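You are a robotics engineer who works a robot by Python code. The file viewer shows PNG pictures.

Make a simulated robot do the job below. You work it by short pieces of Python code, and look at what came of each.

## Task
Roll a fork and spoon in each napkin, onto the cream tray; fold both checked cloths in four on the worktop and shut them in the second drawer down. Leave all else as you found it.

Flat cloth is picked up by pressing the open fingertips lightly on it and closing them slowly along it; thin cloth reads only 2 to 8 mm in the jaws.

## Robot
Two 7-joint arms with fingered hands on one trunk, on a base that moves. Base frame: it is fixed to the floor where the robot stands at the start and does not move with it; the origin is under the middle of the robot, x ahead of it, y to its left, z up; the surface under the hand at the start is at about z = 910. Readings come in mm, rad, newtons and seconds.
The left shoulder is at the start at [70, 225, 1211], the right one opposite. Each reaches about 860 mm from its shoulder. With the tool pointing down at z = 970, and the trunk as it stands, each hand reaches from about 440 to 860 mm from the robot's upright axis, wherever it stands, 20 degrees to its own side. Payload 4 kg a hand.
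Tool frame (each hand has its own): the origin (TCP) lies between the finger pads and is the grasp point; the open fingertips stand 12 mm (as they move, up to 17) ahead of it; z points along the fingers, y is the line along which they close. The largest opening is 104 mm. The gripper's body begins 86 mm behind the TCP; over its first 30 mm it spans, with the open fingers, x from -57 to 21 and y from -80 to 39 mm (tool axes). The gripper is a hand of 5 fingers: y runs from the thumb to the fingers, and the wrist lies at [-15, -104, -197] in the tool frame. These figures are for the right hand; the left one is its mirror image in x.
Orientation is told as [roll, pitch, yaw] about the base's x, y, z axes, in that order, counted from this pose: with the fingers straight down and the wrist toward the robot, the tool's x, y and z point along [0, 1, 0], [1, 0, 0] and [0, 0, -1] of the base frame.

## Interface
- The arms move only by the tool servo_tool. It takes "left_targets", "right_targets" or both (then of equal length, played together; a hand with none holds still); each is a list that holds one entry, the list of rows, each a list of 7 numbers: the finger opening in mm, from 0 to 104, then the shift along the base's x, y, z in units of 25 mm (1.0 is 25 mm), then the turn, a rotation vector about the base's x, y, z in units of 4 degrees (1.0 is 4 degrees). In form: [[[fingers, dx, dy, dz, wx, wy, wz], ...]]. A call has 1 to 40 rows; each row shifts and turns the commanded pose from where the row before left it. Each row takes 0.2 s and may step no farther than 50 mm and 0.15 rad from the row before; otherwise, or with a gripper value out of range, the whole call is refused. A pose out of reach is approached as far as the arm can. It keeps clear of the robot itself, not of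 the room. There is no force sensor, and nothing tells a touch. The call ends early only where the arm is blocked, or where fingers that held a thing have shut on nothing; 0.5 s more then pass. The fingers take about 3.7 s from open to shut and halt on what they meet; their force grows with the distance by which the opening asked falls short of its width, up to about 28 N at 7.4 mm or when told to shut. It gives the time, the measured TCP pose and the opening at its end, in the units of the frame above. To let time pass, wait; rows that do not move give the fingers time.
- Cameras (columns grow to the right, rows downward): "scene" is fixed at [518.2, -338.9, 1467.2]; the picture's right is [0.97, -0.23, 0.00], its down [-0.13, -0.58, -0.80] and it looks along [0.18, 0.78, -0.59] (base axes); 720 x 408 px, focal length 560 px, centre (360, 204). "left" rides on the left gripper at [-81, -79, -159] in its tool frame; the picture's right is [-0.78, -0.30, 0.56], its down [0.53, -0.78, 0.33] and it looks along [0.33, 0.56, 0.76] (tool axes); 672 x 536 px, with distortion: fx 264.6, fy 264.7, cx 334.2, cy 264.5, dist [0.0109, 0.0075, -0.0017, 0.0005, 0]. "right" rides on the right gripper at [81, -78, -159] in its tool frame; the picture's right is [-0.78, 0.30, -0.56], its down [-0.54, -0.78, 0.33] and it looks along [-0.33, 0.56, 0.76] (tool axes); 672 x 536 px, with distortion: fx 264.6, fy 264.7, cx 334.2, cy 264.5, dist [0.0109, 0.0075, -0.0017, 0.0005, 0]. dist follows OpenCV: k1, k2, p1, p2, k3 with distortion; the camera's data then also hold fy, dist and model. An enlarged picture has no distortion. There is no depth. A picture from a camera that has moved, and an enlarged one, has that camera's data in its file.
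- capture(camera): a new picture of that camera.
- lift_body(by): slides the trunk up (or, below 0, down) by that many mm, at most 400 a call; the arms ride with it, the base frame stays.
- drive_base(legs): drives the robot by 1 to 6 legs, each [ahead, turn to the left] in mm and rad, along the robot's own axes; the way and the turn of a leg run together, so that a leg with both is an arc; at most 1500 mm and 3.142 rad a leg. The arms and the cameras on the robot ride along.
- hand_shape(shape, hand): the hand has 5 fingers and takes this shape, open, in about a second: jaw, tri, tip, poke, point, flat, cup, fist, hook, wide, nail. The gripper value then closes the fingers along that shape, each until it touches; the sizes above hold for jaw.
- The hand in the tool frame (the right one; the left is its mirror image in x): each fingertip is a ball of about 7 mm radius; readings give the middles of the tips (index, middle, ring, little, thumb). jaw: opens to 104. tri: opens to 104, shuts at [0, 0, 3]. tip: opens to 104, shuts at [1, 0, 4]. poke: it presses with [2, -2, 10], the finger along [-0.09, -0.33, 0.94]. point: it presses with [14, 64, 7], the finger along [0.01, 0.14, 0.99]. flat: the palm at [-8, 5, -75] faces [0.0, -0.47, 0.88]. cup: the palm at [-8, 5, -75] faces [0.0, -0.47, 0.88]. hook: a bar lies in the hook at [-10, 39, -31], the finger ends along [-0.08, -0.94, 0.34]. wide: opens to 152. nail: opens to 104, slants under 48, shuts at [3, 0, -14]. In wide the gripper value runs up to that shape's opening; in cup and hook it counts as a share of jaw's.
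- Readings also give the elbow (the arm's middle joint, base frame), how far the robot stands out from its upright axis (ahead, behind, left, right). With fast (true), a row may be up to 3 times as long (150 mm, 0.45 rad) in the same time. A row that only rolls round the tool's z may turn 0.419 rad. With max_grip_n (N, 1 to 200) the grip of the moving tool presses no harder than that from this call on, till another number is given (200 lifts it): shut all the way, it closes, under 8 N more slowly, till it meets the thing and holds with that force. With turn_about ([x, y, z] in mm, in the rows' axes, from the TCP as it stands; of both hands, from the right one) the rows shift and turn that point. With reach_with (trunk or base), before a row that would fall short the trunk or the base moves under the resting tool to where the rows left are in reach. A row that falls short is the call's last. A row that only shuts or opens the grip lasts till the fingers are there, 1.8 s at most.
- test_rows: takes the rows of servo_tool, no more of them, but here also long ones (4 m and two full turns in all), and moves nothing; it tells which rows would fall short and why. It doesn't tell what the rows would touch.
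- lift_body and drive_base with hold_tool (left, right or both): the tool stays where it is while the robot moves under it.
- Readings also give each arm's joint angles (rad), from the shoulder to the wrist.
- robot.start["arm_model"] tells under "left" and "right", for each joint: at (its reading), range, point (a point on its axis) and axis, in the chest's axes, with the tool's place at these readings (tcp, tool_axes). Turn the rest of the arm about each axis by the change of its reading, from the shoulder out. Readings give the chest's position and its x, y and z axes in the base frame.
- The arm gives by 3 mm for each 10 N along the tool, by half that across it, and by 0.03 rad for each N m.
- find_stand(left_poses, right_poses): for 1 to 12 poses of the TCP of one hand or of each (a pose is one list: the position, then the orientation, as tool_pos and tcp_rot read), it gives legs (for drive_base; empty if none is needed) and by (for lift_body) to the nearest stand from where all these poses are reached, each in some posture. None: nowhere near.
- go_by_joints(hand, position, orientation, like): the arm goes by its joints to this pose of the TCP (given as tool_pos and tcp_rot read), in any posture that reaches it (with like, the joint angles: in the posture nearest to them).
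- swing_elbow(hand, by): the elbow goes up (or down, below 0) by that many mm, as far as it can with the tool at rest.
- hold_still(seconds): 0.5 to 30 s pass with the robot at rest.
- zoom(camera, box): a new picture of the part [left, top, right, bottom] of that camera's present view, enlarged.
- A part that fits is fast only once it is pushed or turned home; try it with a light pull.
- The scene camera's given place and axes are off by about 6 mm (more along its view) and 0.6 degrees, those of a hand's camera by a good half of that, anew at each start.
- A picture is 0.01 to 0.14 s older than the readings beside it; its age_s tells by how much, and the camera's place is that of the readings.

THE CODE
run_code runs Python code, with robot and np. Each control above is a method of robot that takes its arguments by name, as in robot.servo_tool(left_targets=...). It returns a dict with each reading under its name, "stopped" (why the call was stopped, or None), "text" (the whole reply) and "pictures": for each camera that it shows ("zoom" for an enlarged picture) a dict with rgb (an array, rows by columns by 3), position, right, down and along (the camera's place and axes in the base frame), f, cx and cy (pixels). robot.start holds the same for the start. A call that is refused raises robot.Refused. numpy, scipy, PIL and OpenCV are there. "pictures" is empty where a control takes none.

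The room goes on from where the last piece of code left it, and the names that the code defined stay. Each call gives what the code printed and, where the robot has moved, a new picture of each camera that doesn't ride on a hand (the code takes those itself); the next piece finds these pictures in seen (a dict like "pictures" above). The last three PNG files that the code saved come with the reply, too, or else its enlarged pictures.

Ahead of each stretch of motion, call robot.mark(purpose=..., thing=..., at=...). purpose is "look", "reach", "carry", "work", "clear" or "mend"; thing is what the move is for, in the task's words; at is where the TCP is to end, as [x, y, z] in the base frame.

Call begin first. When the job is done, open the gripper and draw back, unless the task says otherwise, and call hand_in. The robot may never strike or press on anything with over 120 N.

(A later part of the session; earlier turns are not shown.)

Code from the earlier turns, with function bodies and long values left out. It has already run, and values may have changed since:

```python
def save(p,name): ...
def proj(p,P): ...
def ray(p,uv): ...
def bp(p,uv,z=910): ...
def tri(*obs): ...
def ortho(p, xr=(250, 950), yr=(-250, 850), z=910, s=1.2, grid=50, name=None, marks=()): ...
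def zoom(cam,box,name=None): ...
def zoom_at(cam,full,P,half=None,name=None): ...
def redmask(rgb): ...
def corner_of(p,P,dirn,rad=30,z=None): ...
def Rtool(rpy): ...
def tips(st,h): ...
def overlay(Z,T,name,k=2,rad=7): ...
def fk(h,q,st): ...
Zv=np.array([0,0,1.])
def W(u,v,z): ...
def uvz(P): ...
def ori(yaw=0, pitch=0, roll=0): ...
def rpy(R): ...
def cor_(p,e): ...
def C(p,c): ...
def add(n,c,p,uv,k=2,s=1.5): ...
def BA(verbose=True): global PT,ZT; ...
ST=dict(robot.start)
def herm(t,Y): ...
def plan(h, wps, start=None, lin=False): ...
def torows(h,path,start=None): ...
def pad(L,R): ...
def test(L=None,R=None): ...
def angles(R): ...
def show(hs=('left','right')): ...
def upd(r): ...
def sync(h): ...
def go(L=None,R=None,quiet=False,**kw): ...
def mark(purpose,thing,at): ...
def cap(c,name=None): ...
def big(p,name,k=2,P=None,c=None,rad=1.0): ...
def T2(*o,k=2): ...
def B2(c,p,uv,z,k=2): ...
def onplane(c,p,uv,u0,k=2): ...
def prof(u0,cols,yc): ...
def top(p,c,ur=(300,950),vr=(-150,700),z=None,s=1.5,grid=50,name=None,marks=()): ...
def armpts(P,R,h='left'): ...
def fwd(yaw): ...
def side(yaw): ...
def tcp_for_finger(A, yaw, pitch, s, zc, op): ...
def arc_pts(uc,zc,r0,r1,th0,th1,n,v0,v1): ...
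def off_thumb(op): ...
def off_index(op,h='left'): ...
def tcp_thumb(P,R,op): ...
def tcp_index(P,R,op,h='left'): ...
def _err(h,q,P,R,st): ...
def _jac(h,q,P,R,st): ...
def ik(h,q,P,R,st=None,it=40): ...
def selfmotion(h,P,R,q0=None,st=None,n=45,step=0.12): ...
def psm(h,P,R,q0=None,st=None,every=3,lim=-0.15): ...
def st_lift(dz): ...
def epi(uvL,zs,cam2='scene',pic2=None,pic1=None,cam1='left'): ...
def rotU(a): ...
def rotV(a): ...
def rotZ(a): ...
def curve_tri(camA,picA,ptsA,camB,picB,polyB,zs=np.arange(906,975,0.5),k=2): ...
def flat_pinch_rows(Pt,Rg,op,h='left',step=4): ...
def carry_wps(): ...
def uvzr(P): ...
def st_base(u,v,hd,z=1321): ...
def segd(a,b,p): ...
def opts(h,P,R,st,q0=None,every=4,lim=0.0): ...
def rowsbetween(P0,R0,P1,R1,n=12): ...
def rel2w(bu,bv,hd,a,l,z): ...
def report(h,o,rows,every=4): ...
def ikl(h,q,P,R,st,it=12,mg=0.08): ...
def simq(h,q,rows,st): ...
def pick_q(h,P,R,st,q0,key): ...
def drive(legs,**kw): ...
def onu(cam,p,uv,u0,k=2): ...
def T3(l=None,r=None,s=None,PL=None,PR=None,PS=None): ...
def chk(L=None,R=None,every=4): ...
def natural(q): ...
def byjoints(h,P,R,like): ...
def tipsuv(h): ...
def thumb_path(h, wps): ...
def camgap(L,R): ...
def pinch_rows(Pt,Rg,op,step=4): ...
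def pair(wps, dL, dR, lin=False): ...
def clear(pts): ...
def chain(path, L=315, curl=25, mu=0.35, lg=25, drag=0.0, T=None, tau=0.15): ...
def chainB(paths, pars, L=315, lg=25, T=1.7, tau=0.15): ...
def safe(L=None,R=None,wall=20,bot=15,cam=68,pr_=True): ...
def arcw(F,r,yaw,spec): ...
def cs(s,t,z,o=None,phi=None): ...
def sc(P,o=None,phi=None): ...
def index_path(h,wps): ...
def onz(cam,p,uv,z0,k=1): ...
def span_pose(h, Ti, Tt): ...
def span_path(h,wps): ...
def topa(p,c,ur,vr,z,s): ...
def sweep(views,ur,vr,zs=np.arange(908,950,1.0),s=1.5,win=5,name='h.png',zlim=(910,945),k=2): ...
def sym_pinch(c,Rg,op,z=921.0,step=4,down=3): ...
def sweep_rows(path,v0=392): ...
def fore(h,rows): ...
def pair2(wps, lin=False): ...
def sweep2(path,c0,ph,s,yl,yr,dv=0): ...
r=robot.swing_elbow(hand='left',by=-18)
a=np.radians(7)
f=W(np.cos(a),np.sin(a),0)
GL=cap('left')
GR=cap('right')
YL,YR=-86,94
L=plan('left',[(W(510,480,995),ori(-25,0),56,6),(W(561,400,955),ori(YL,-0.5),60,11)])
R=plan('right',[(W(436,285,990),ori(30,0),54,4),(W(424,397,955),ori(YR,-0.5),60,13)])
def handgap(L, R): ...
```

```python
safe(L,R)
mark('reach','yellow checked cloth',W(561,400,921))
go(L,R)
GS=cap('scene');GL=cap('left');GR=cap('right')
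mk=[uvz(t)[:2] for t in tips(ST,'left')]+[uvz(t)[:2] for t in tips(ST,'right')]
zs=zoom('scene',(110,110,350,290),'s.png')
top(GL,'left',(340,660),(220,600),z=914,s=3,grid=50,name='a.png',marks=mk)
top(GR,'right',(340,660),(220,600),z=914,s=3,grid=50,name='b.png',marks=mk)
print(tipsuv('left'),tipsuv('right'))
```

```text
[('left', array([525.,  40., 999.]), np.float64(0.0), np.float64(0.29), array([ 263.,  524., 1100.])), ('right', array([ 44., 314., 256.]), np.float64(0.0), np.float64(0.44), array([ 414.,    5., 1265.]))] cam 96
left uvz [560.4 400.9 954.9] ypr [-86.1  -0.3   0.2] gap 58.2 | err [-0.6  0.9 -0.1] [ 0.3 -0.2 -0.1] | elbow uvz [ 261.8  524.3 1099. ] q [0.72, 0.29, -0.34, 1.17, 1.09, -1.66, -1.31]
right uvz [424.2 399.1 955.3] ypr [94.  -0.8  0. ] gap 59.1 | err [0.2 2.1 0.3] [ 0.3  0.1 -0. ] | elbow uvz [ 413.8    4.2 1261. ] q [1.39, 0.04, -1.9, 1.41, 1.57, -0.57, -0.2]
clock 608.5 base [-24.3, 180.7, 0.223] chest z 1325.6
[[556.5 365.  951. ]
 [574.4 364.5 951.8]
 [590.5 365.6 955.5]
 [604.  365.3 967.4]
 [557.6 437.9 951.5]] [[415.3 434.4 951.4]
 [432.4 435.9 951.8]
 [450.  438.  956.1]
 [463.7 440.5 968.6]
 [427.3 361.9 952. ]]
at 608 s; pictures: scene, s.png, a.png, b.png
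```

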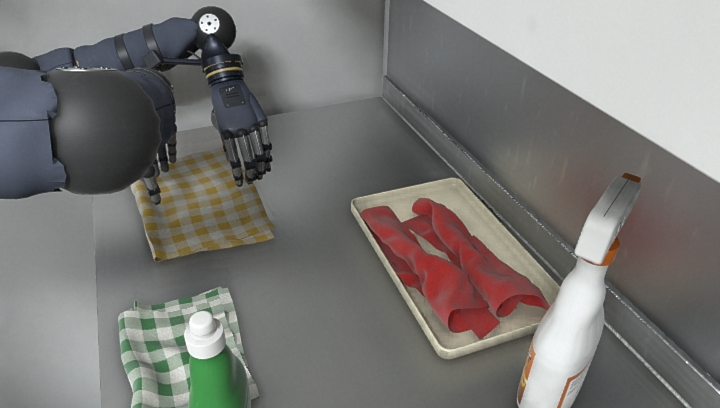

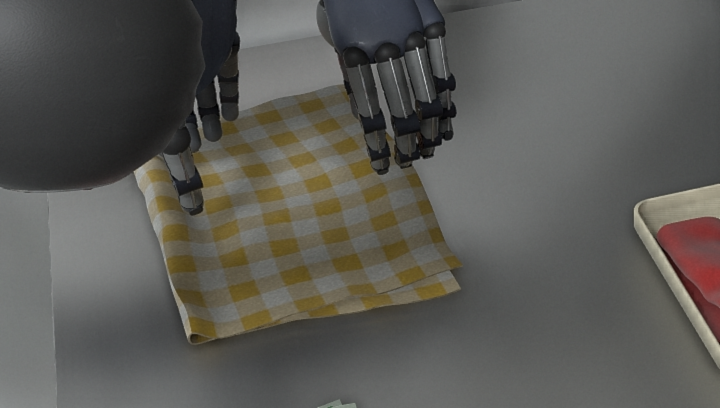

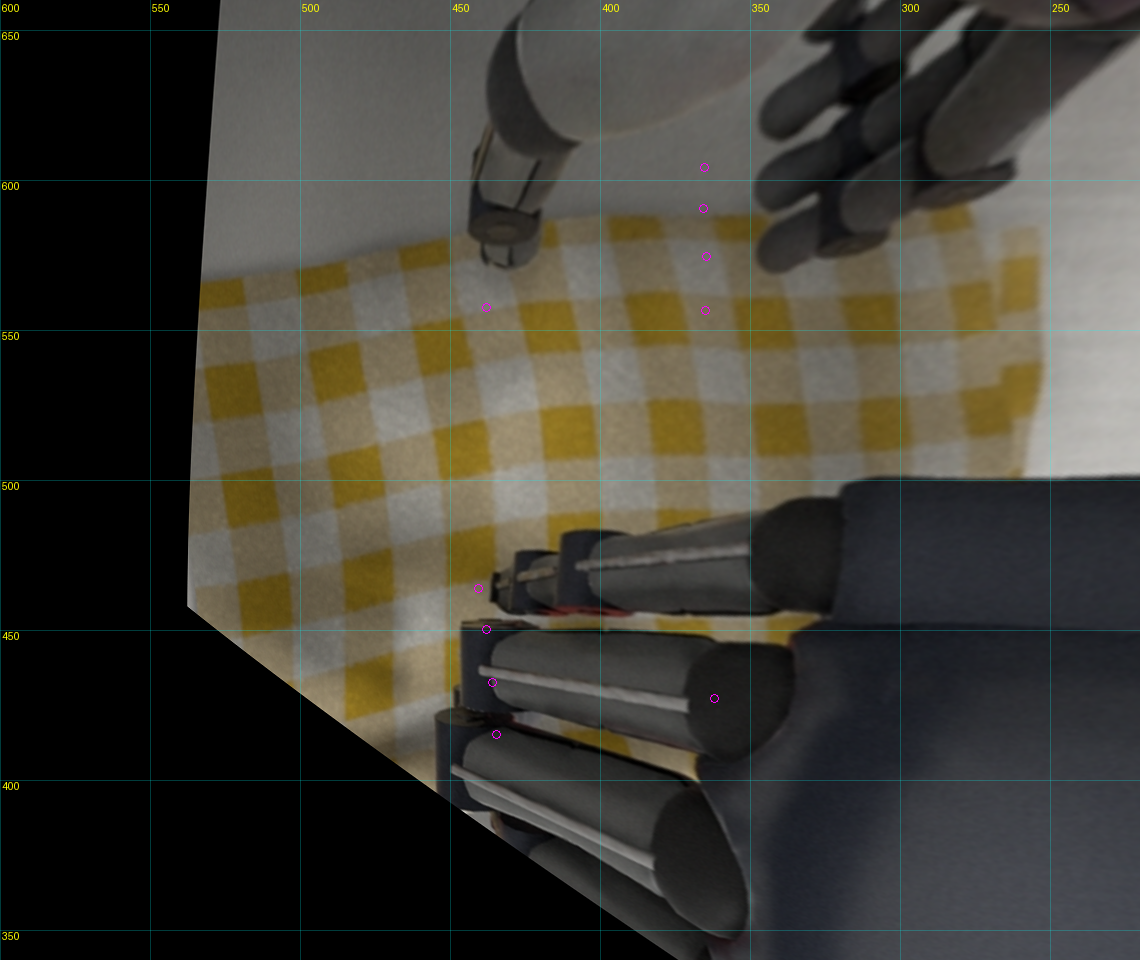

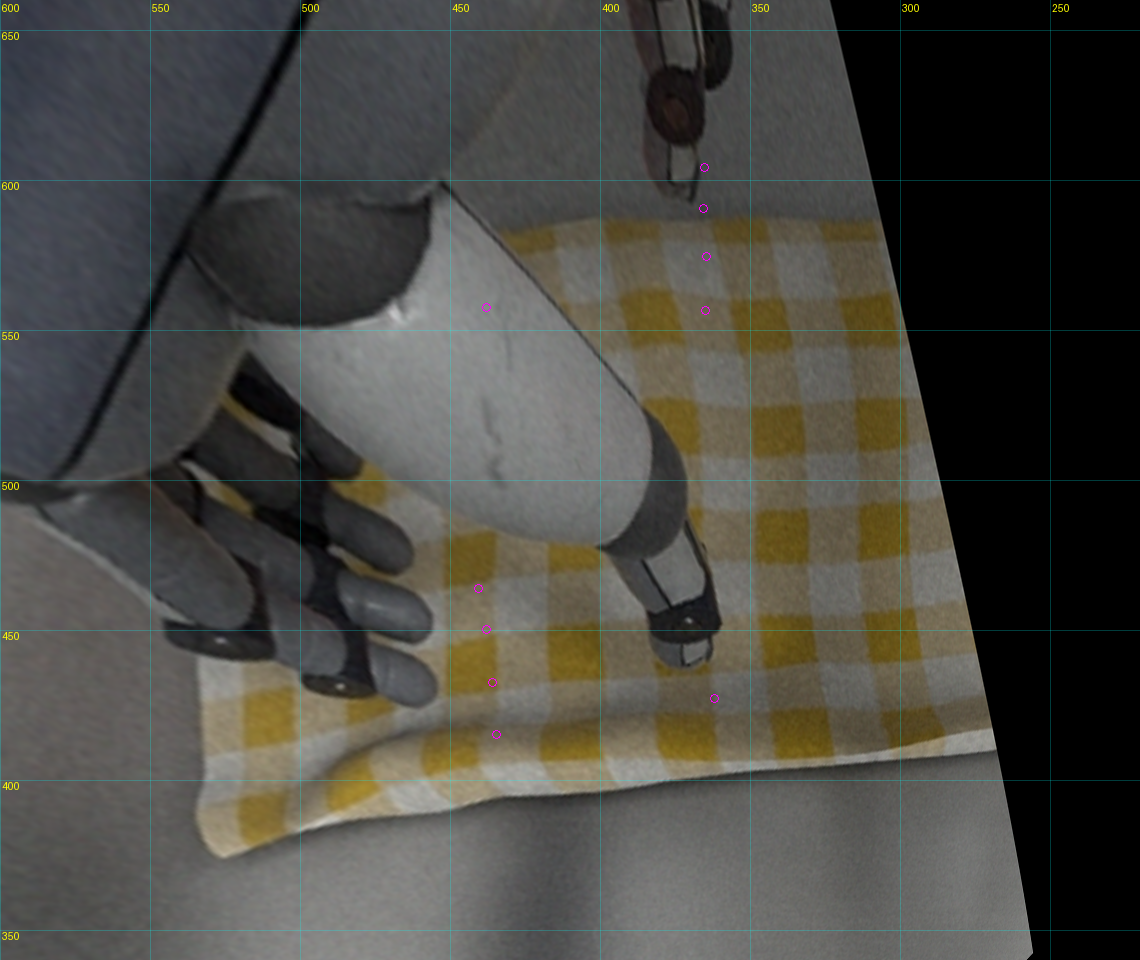

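```python
cL=(560,399.5); cR=(423,395.5)
RL=ori(YL,-0.5); RR=ori(YR,-0.2)
L=plan('left',[(W(*cL,921.2),RL,60,4),(None,None,None,1)])+sym_pinch(cL,RL,60,921.2)
R=plan('right',[(W(*cR,921.2),RR,60,4),(None,None,None,1)])+sym_pinch(cR,RR,60,921.2)
safe(L,R)
mark('work','yellow checked cloth',W(*cL,921))
go(L,R,max_grip_n=12)
GS=cap('scene');GL=cap('left');GR=cap('right')
zoom('scene',(110,110,350,290),'s.png');big(GL,'l.png',2);big(GR,'r.png',2)
```

```text
[('left', array([520.,  67., 999.]), np.float64(0.0), np.float64(0.36), array([ 258.,  520., 1094.])), ('right', array([ 89., 314., 272.]), np.float64(0.0), np.float64(0.42), array([ 409.,    8., 1243.]))] cam 205
left uvz [559.3 400.2 924.3] ypr [-86.   -0.3   0.2] gap 12.9 | err [-0.7  0.7 -0.2] [ 0.2 -0.1  0. ] | elbow uvz [ 257.2  519.9 1094. ] q [0.7, 0.28, -0.35, 1.11, 1.08, -1.6, -1.37]
right uvz [423.4 396.5 924.9] ypr [94.  -0.1 -0.2] gap 10.1 | err [0.4 1.  0.4] [-0.1 -0.2 -0. ] | elbow uvz [ 408.5    9.9 1245. ] q [1.34, 0.02, -1.93, 1.36, 1.56, -0.54, -0.23]
clock 614.5 base [-24.3, 180.7, 0.223] chest z 1326.6
at 615 s; pictures: scene, s.png, l.png, r.png
```

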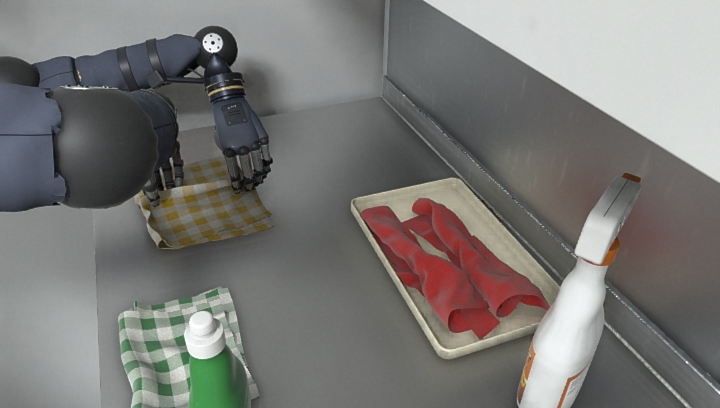

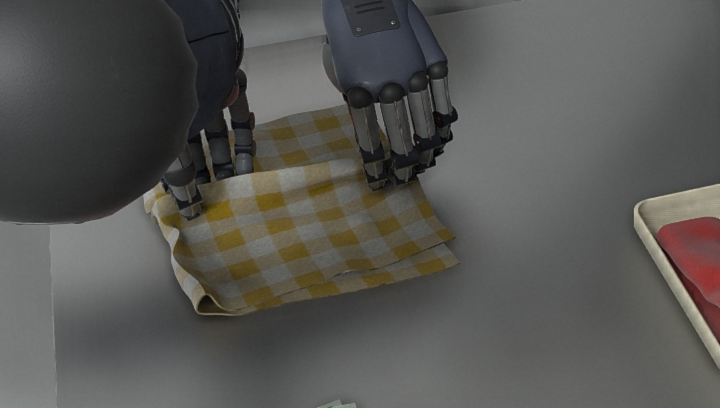

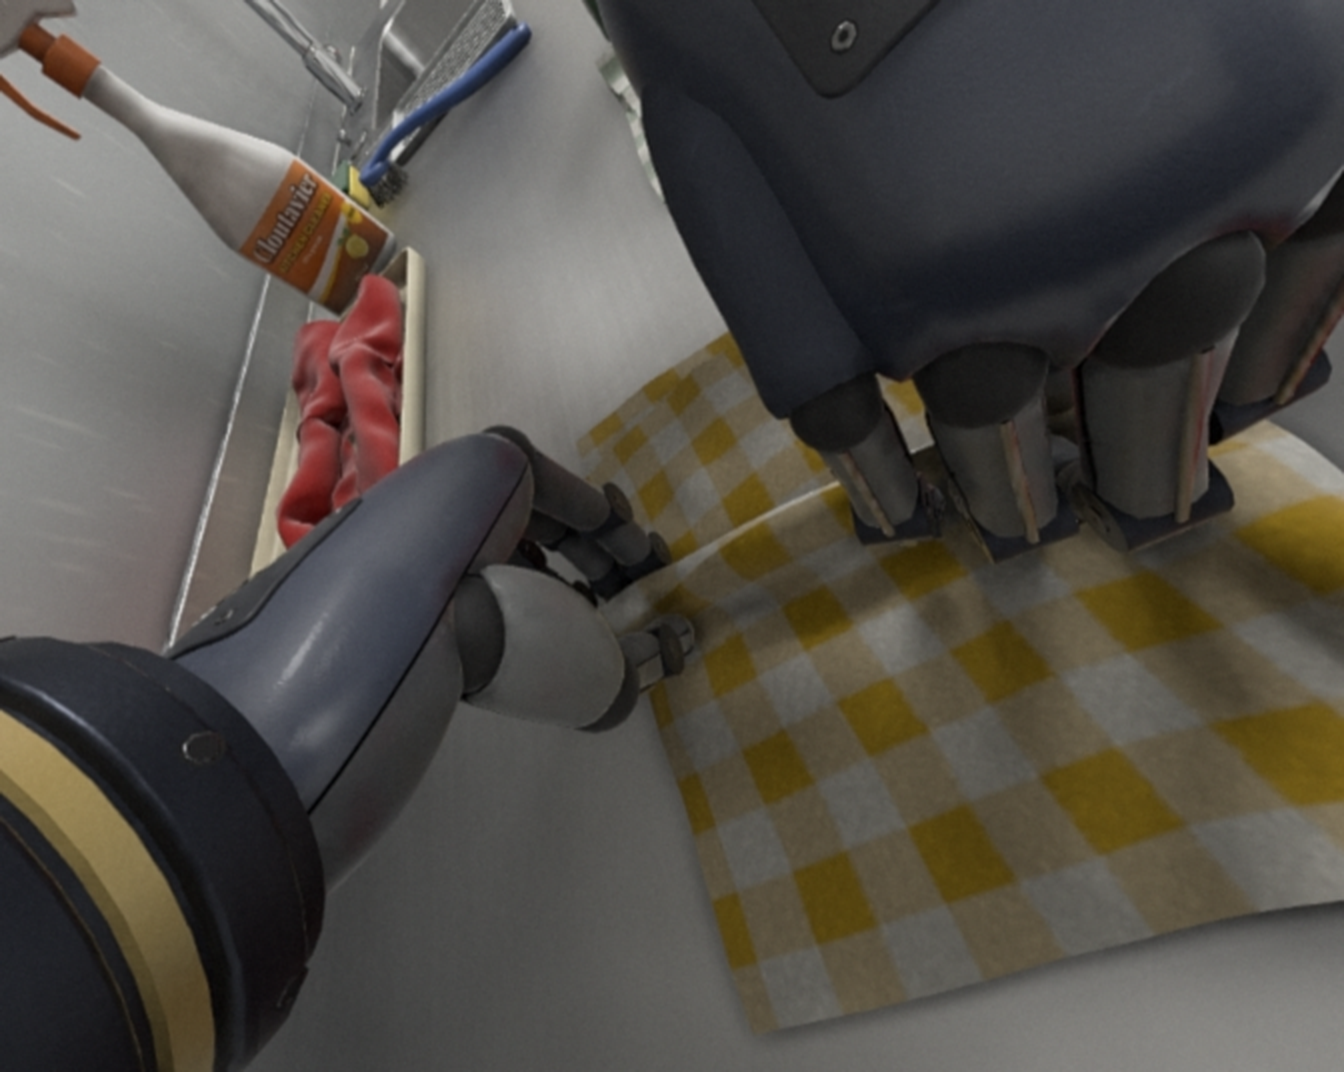

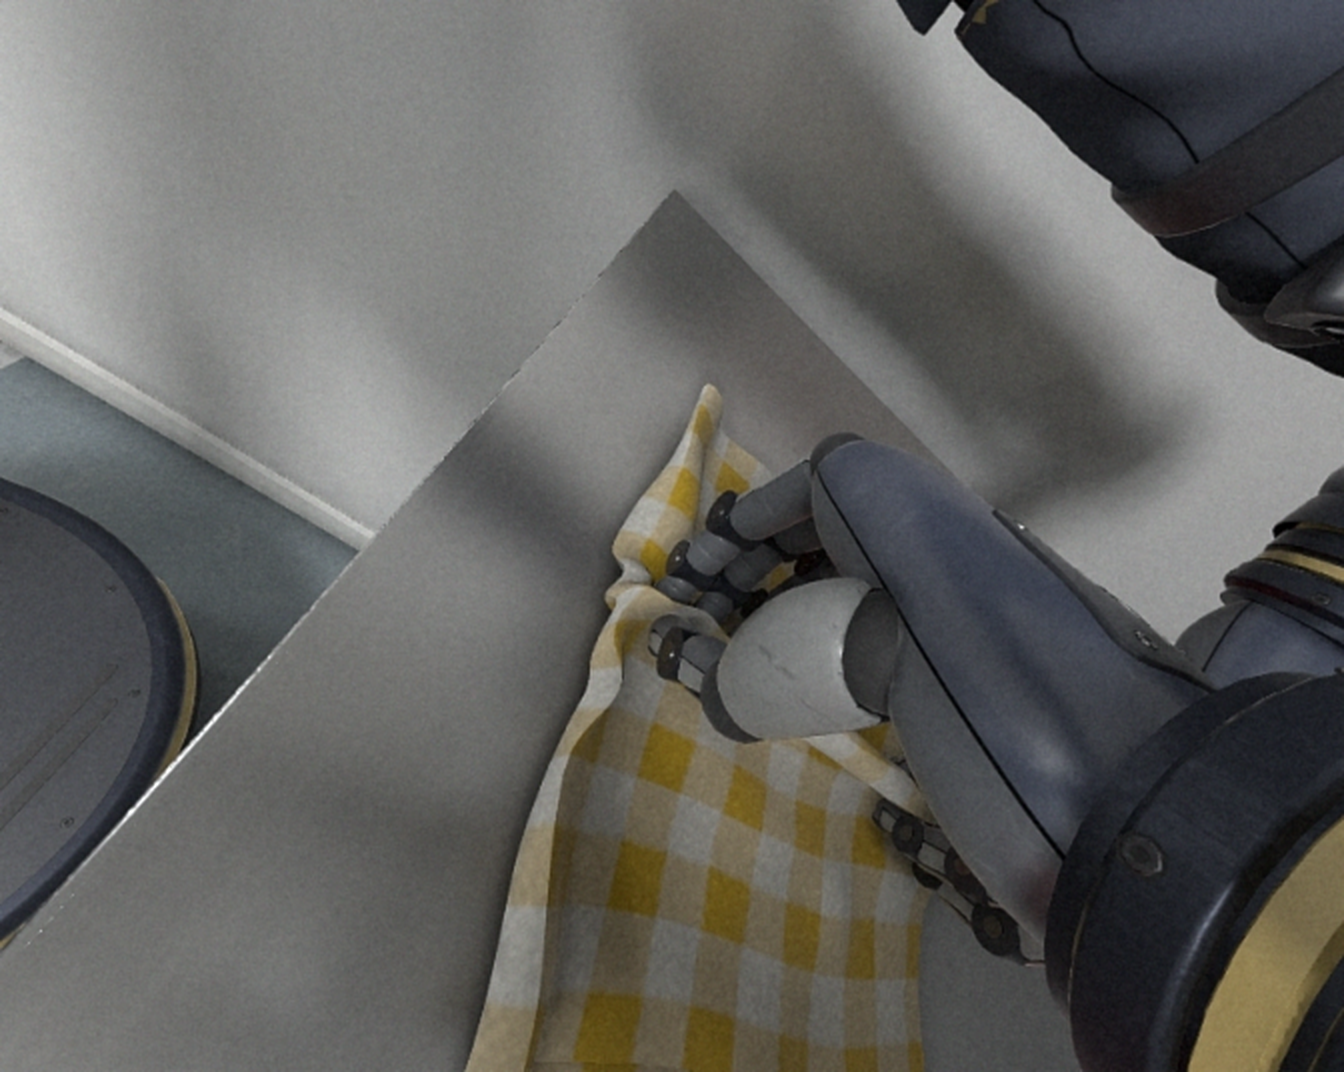

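```python
L=plan('left',[(W(560,402,958),RL,0,3),(W(560.5,430,1056),RL,0,5)])
R=plan('right',[(W(423,398,958),RR,0,3),(W(422.5,426,1056),RR,0,5)])
chk(L,R,4)
def sweep_rows(path):
    return [(W(560.5+0.03*d,430-d,z),RL,0) for d,z in path],[(W(422.5+0.03*d,426-d,z),RR,0) for d,z in path]
L2,R2=sweep_rows([(105,1010),(162,964),(182,944)])
chk(L+L2,R+R2,11)
```

```text
left
  tcp [560. 406. 977.] elb [ 265.  529. 1106.] wr [ 568.  513. 1173.] q [ 0.7  0.3 -0.3  1.2  1.1 -1.7 -1.3] m 0.31 j6 e 0.000 gaps [533.  61. 999.]
  tcp [ 560.  430. 1056.] elb [ 281.  546. 1133.] wr [ 568.  537. 1252.] q [ 0.8  0.4 -0.3  1.3  1.2 -1.8 -1.2] m 0.16 j6 e 0.000 gaps [565.  44. 165.]
right
  tcp [423. 402. 977.] elb [ 416.    6. 1276.] wr [ 445.  298. 1174.] q [ 1.4  0.  -1.9  1.4  1.6 -0.6 -0.2] m 0.43 j2 e 0.000 gaps [114. 308. 308.]
  tcp [ 423.  426. 1056.] elb [ 418.   20. 1319.] wr [ 445.  322. 1253.] q [ 1.6 -0.  -1.8  1.4  1.7 -0.7 -0.1] m 0.39 j2 e 0.000 gaps [156. 284. 351.]
left
  tcp [566. 248. 944.] elb [ 280.  445. 1093.] wr [ 574.  355. 1140.] q [ 0.7  0.1 -0.5  1.1  1.  -1.5 -1.1] m 0.45 j2 e 0.000 gaps [386. 145. 125.]
right
  tcp [428. 244. 944.] elb [ 401. -136. 1273.] wr [ 450.  140. 1141.] q [ 1.4  0.5 -2.   1.8  1.6 -0.5 -0.3] m 0.60 j3 e 0.000 gaps [ 60. 466. 305.]
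at 615 s; pictures: none, as the robot has not moved
```

```python
safe(L,R)
mark('work','yellow checked cloth',L[-1][0])
go(L,R)
GS=cap('scene');GL=cap('left');GR=cap('right')
zs=zoom('scene',(110,50,310,260),'s.png');big(GL,'l.png',2);big(GR,'r.png',2)
```

```text
[('left', array([521.,  44., 162.]), np.float64(0.0), np.float64(0.16), array([ 281.,  546., 1133.])), ('right', array([ 94., 284., 280.]), np.float64(0.0), np.float64(0.39), array([ 418.,   20., 1319.]))] cam 206
left uvz [ 560.3  431.1 1055.9] ypr [-86.   -0.2   0.2] gap 9.0 | err [-0.2  1.1 -0.1] [ 0.4 -0.1  0. ] | elbow uvz [ 279.5  560.5 1137. ] q [0.86, 0.4, -0.36, 1.28, 1.25, -1.8, -1.16]
right uvz [ 422.8  427.4 1055.8] ypr [94.  -0.1 -0.2] gap 6.0 | err [ 0.3  1.4 -0.2] [-0.1 -0.2 -0. ] | elbow uvz [ 417.    21.9 1321. ] q [1.58, -0.01, -1.8, 1.44, 1.7, -0.7, -0.14]
clock 616.8 base [-24.3, 180.7, 0.223] chest z 1321.7
at 617 s; pictures: scene, s.png, l.png, r.png
```

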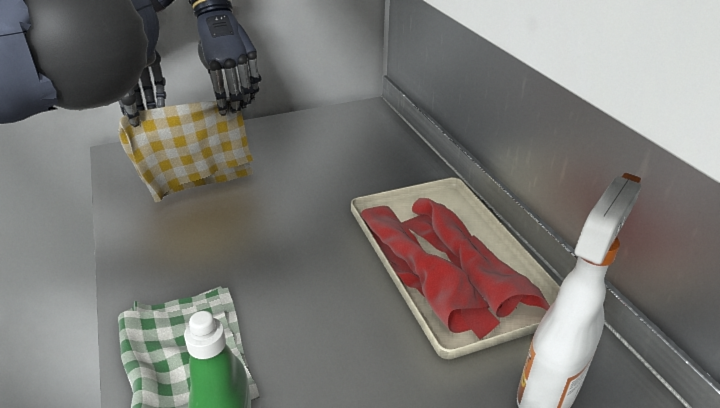

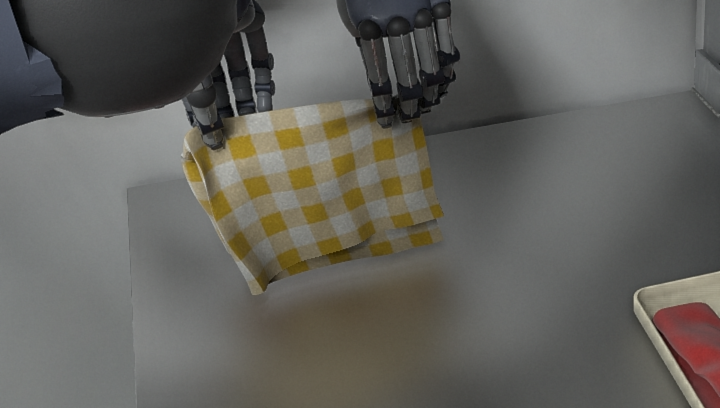

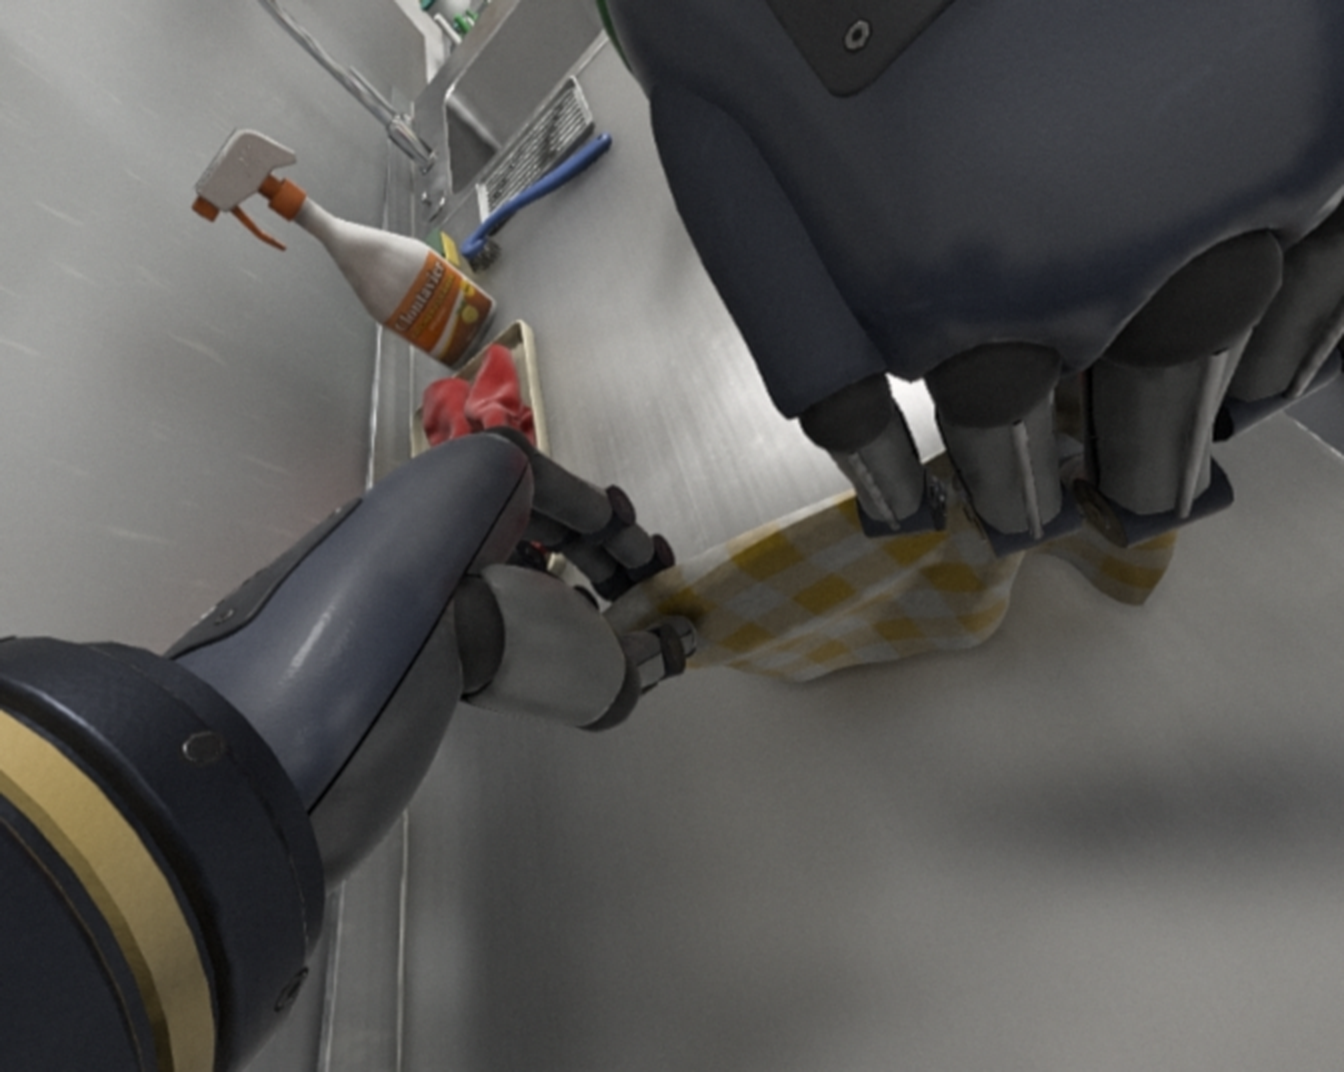

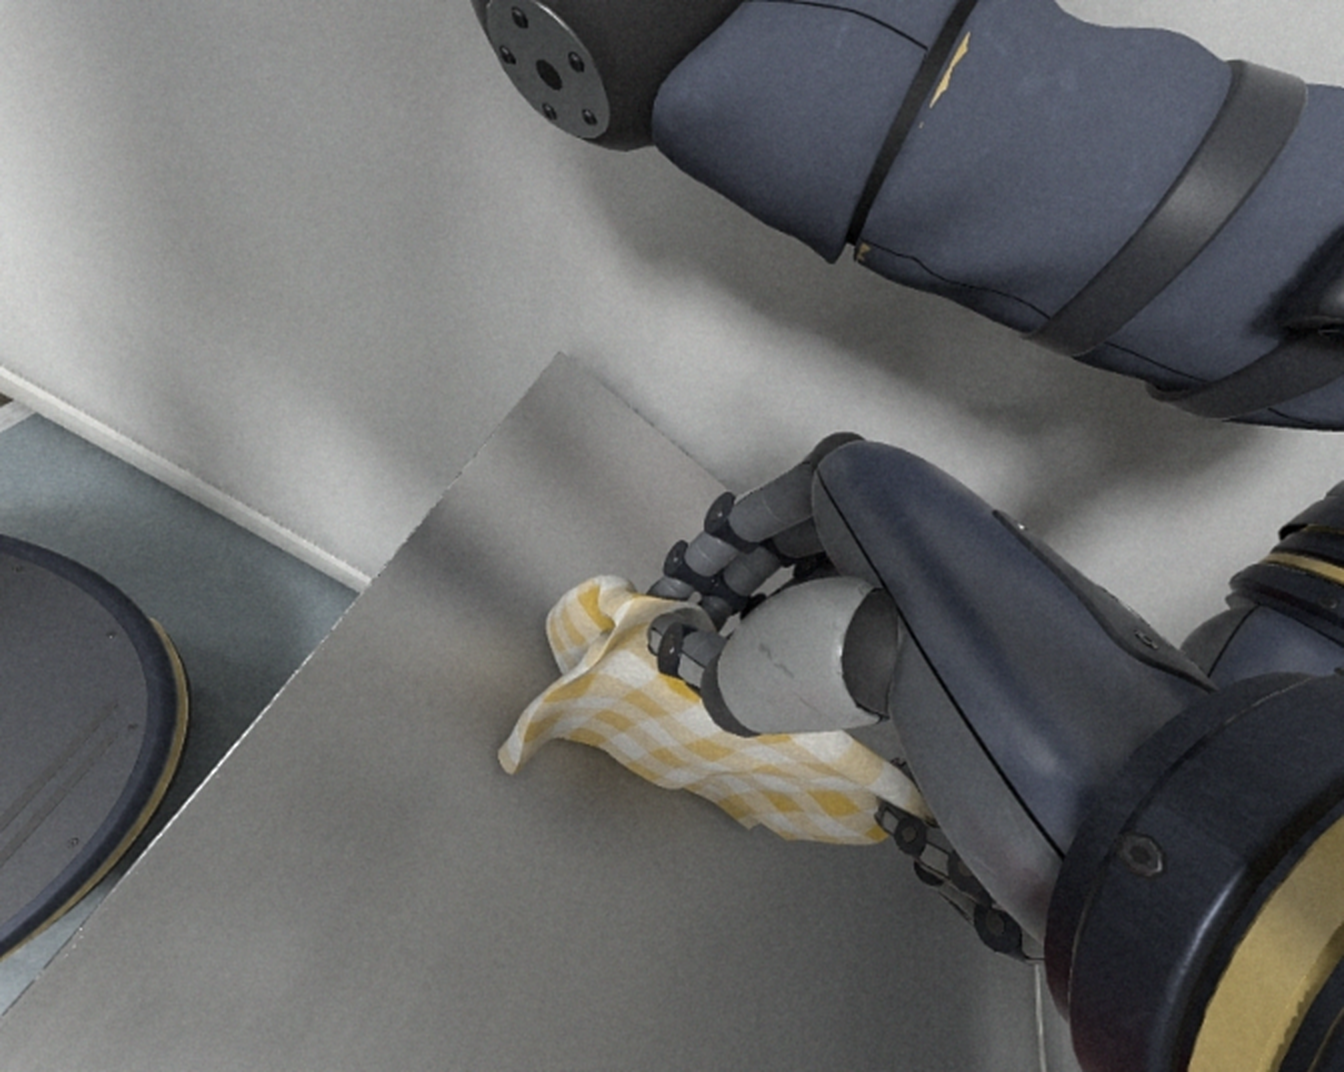

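```python
zr=zoom('right',(235,270,375,410),'r.png'); z3=zoom('scene',(110,100,210,210),'s.png')
for z0 in (935,):
    print([onz('right',GR,x,z0,2).round(0).tolist() for x in ((508,772),(530,748),(552,738),(600,748),(670,788),(750,826),(790,840))])
    print([onz('left',GL,x,z0,2).round(0).tolist() for x in ((1143,603),(1100,590),(1050,555),(1010,610),(975,643),(880,660),(795,682))])
```

```text
[[431.0, 379.0, 935.0], [435.0, 393.0, 935.0], [443.0, 402.0, 935.0], [470.0, 410.0, 935.0], [520.0, 411.0, 935.0], [582.0, 416.0, 935.0], [616.0, 421.0, 935.0]]
[[415.0, 461.0, 935.0], [424.0, 451.0, 935.0], [431.0, 430.0, 935.0], [456.0, 445.0, 935.0], [476.0, 453.0, 935.0], [517.0, 444.0, 935.0], [562.0, 439.0, 935.0]]
at 618 s; pictures: r.png, s.png
```

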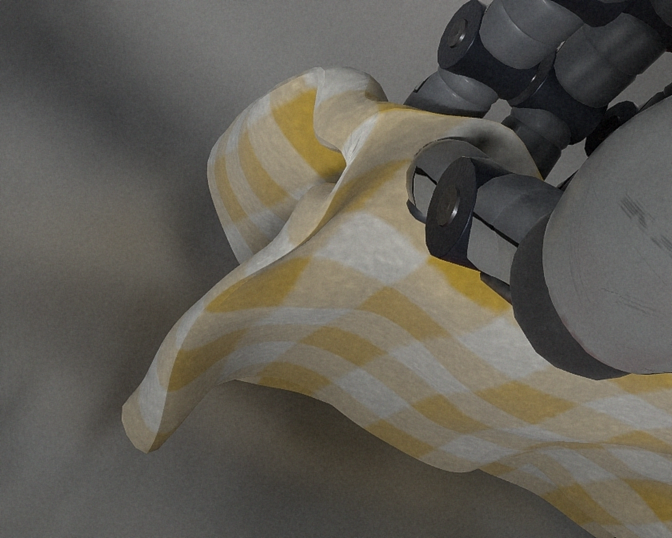

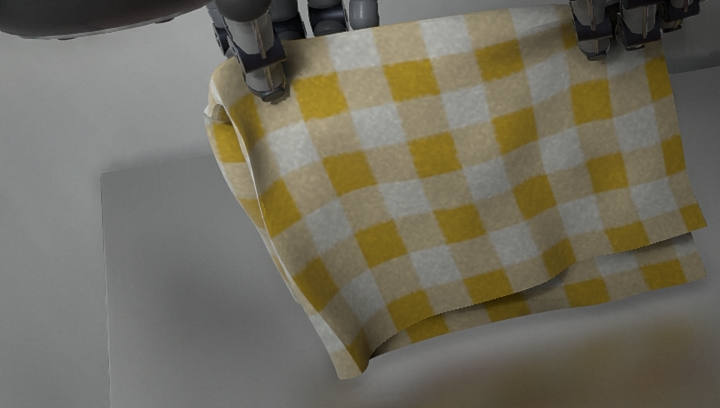

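```python
zr2=zoom('right',(350,370,470,450),'r.png'); zl=zoom('left',(330,260,600,360),'l.png')
print(T2(('right',zr,(148,452)),('scene',z3,(352,378)),k=1))
for a in ((750,826),(790,840),(850,843)):
    for b in ((707,227),(706,276)):
        print(a,b,T2(('right',GR,np.array(a)/2),('scene',z3,b),k=1))
```

```text
(array([430.4, 378. , 935.9]), array([2.5, 2.5]))
(750, 826) (707, 227) (array([586.5, 417.8, 943.5]), array([9.1, 9.1]))
(750, 826) (706, 276) (array([589.4, 417.5, 925.9]), array([0.7, 0.7]))
(790, 840) (707, 227) (array([592.9, 414. , 955.7]), array([2.1, 2.1]))
(790, 840) (706, 276) (array([595. , 412.5, 940.2]), array([12.3, 12.3]))
(850, 843) (707, 227) (array([600.5, 415.3, 971.4]), array([18.5, 18.5]))
(850, 843) (706, 276) (array([601.3, 412.2, 958.4]), array([29., 29.]))
at 618 s; pictures: r.png, l.png
```

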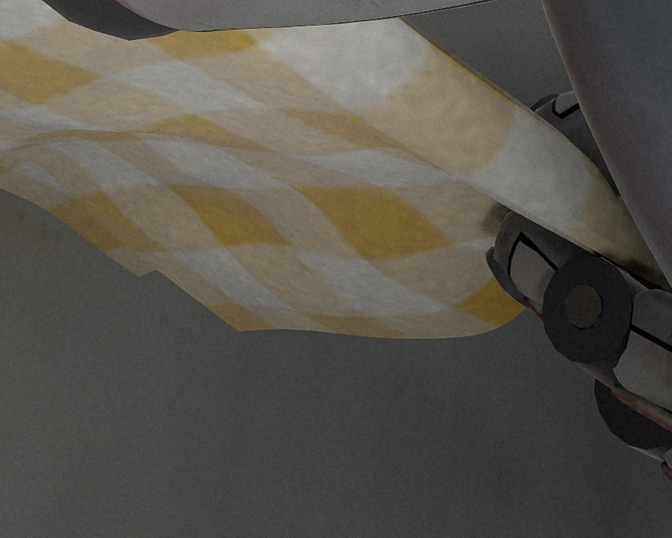

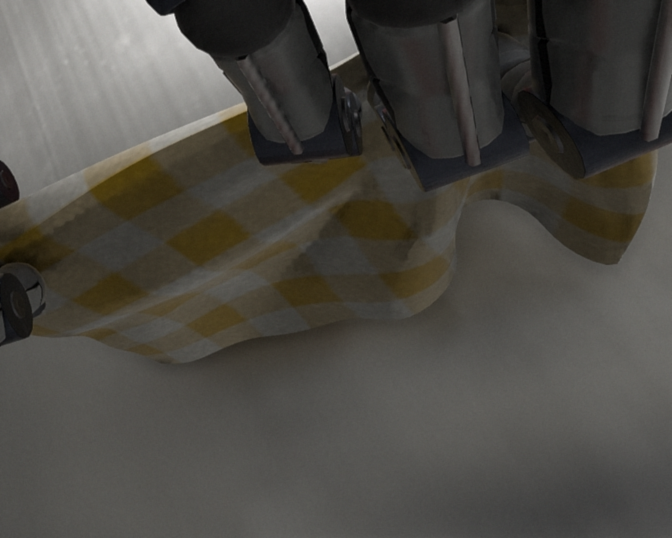

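```python
def sweep_rows(path):
    return [(W(560.5+0.11*d,430-d,z),RL,0) for d,z in path],[(W(422.5+0.11*d,426-d,z),RR,0) for d,z in path]
L,R=sweep_rows([(108,1012),(165,965),(184,945)])
safe(L,R)
mark('work','yellow checked cloth',L[-1][0])
go(L,R,fast=True)
GS=cap('scene');GL=cap('left');GR=cap('right')
zoom('scene',(130,120,330,290),'s.png');big(GL,'l.png',2);zr=zoom('right',(255,180,405,340),'r.png')
```

```text
[('left', array([388.,  88., 138.]), np.float64(0.0), np.float64(0.36), array([ 295.,  451., 1106.])), ('right', array([ 56., 392., 302.]), np.float64(0.0), np.float64(0.62), array([ 401., -137., 1270.]))] cam 206
left uvz [580.7 248.3 945.5] ypr [-86.1  -0.2   0.2] gap 9.0 | err [-0.   2.3  0.5] [ 0.4 -0.2 -0.1] | elbow uvz [ 297.   460.4 1113. ] q [0.82, 0.1, -0.62, 1.06, 1.09, -1.43, -1.12]
right uvz [443.5 244.7 946.2] ypr [94.  -0.2 -0.2] gap 6.0 | err [0.7 2.7 1.2] [ 0.  -0.2 -0. ] | elbow uvz [ 401.2 -135.4 1270. ] q [1.41, 0.46, -1.94, 1.71, 1.61, -0.55, -0.41]
clock 620.1 base [-24.3, 180.7, 0.221] chest z 1325.5
at 620 s; pictures: scene, s.png, l.png, r.png
```

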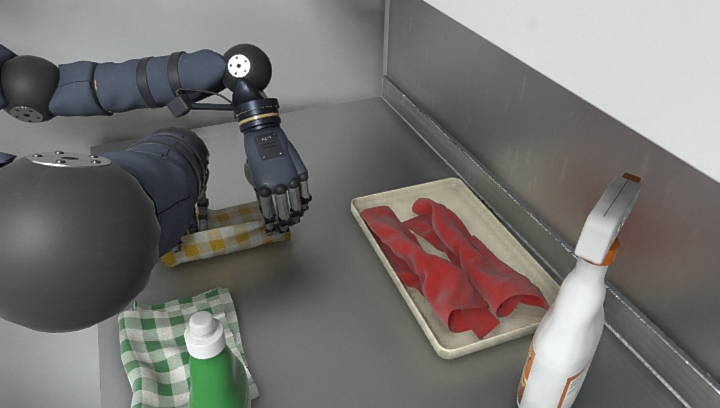

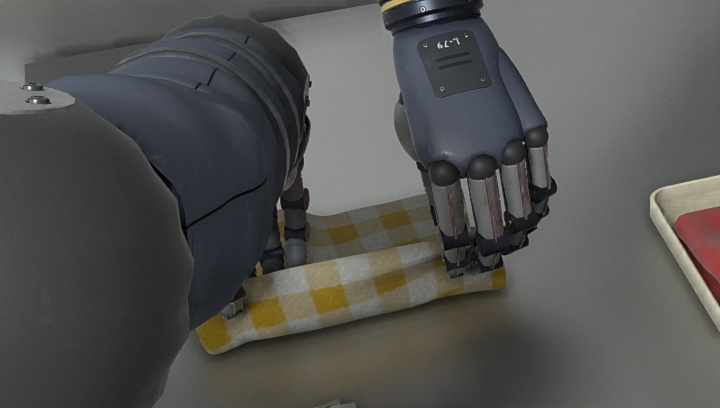

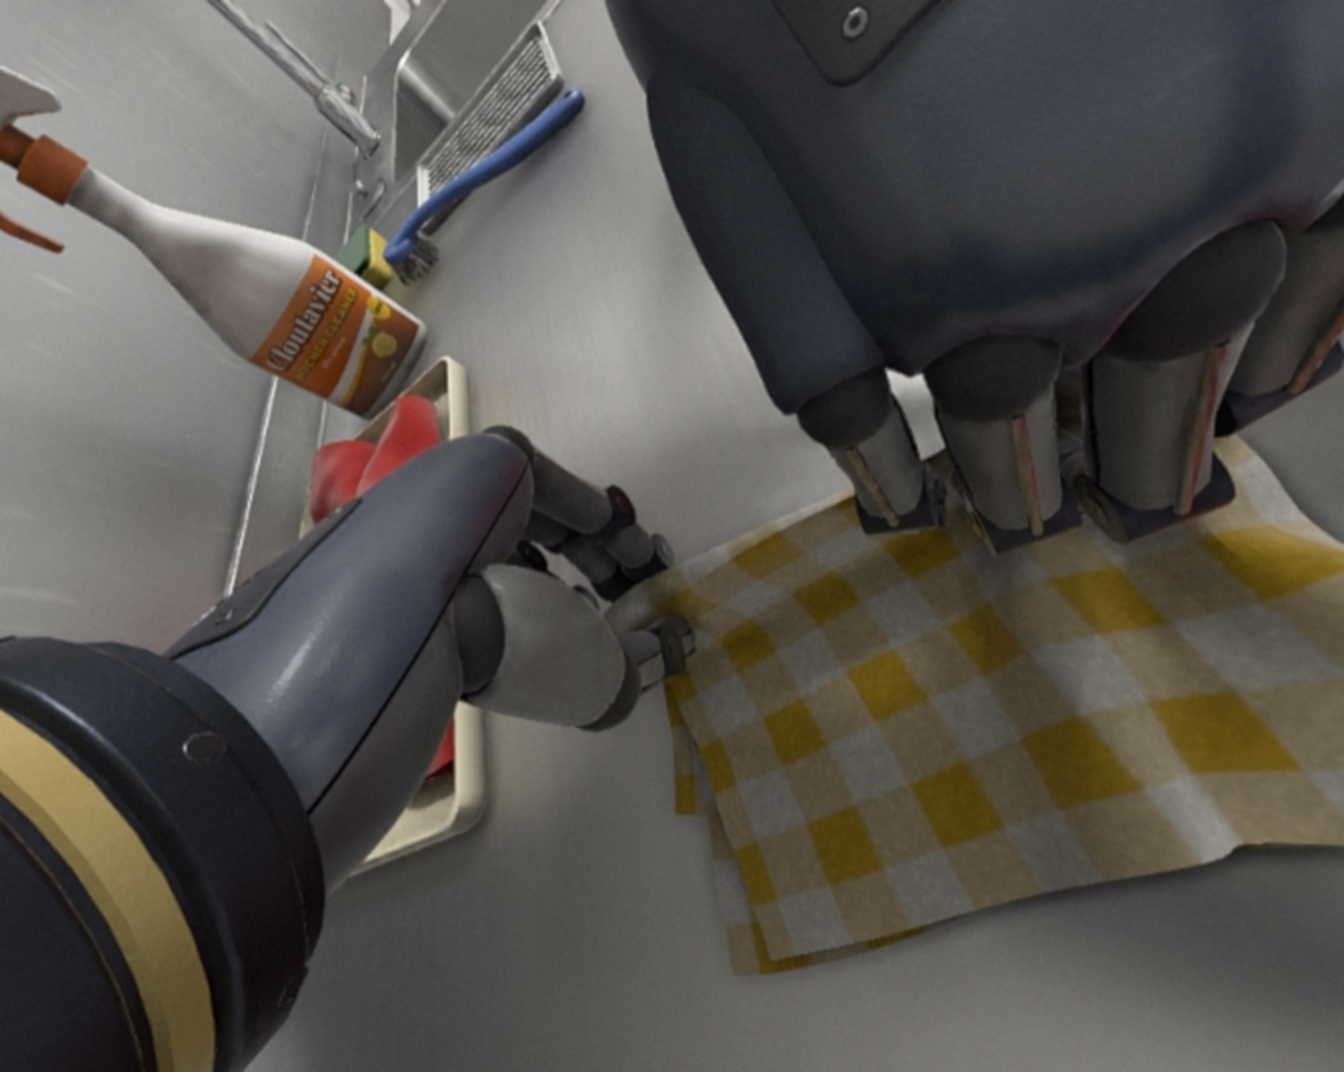

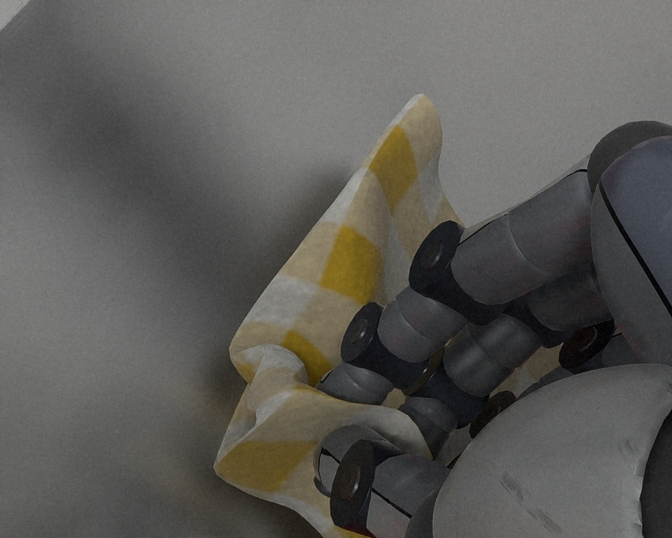

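```python
print([onz('left',GL,x,914,2).round(0).tolist() for x in ((772,958),(735,975),(676,812),(1235,848))])
RL2=ori(YL,14); RR2=ori(YR-4,-4)
L=plan('left',[(W(581,236,937),RL2,0,3),(W(581,231,938),RL2,16,3),(W(581,223,944),RL2,40,4),(W(575,245,990),ori(YL,4),56,3)])
R=plan('right',[(W(443,232,937),RR2,0,3),(W(443,227,938),RR2,16,3),(W(443,221,946),RR2,40,4),(W(425,215,995),ori(70,-4),54,4)])
safe(L,R,bot=25); print(handgap(L,R))
mark('clear','yellow checked cloth',L[-1][0])
go(L,R)
GS=cap('scene');GL=cap('left');GR=cap('right')
zoom('scene',(130,120,330,290),'s.png');big(GL,'l.png',2);big(GR,'r.png',2)
```

```text
[[592.0, 352.0, 914.0], [607.0, 354.0, 914.0], [615.0, 305.0, 914.0], [470.0, 347.0, 914.0]]
[('left', array([325., 129., 150.]), np.float64(0.0), np.float64(0.39), array([ 307.,  461., 1126.])), ('right', array([ 37., 474., 292.]), np.float64(0.0), np.float64(0.45), array([ 374., -198., 1273.]))] cam 184
18
left uvz [574.4 245.2 990.2] ypr [-86.    4.3   0.4] gap 53.4 | err [-0.6  0.2  0.2] [ 0.4 -0.3 -0. ] | elbow uvz [ 306.2  461.3 1125. ] q [0.87, 0.1, -0.64, 1.18, 1.04, -1.54, -0.98]
right uvz [424.6 216.1 995.7] ypr [70.4 -4.2  0. ] gap 52.7 | err [-0.4  1.1  0.7] [ 0.2 -0.   0.4] | elbow uvz [ 372.1 -198.2 1269. ] q [1.38, 0.68, -1.83, 2.06, 0.91, -0.65, 0.52]
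clock 624.0 base [-24.3, 180.7, 0.223] chest z 1325.3
at 624 s; pictures: scene, s.png, l.png, r.png
```

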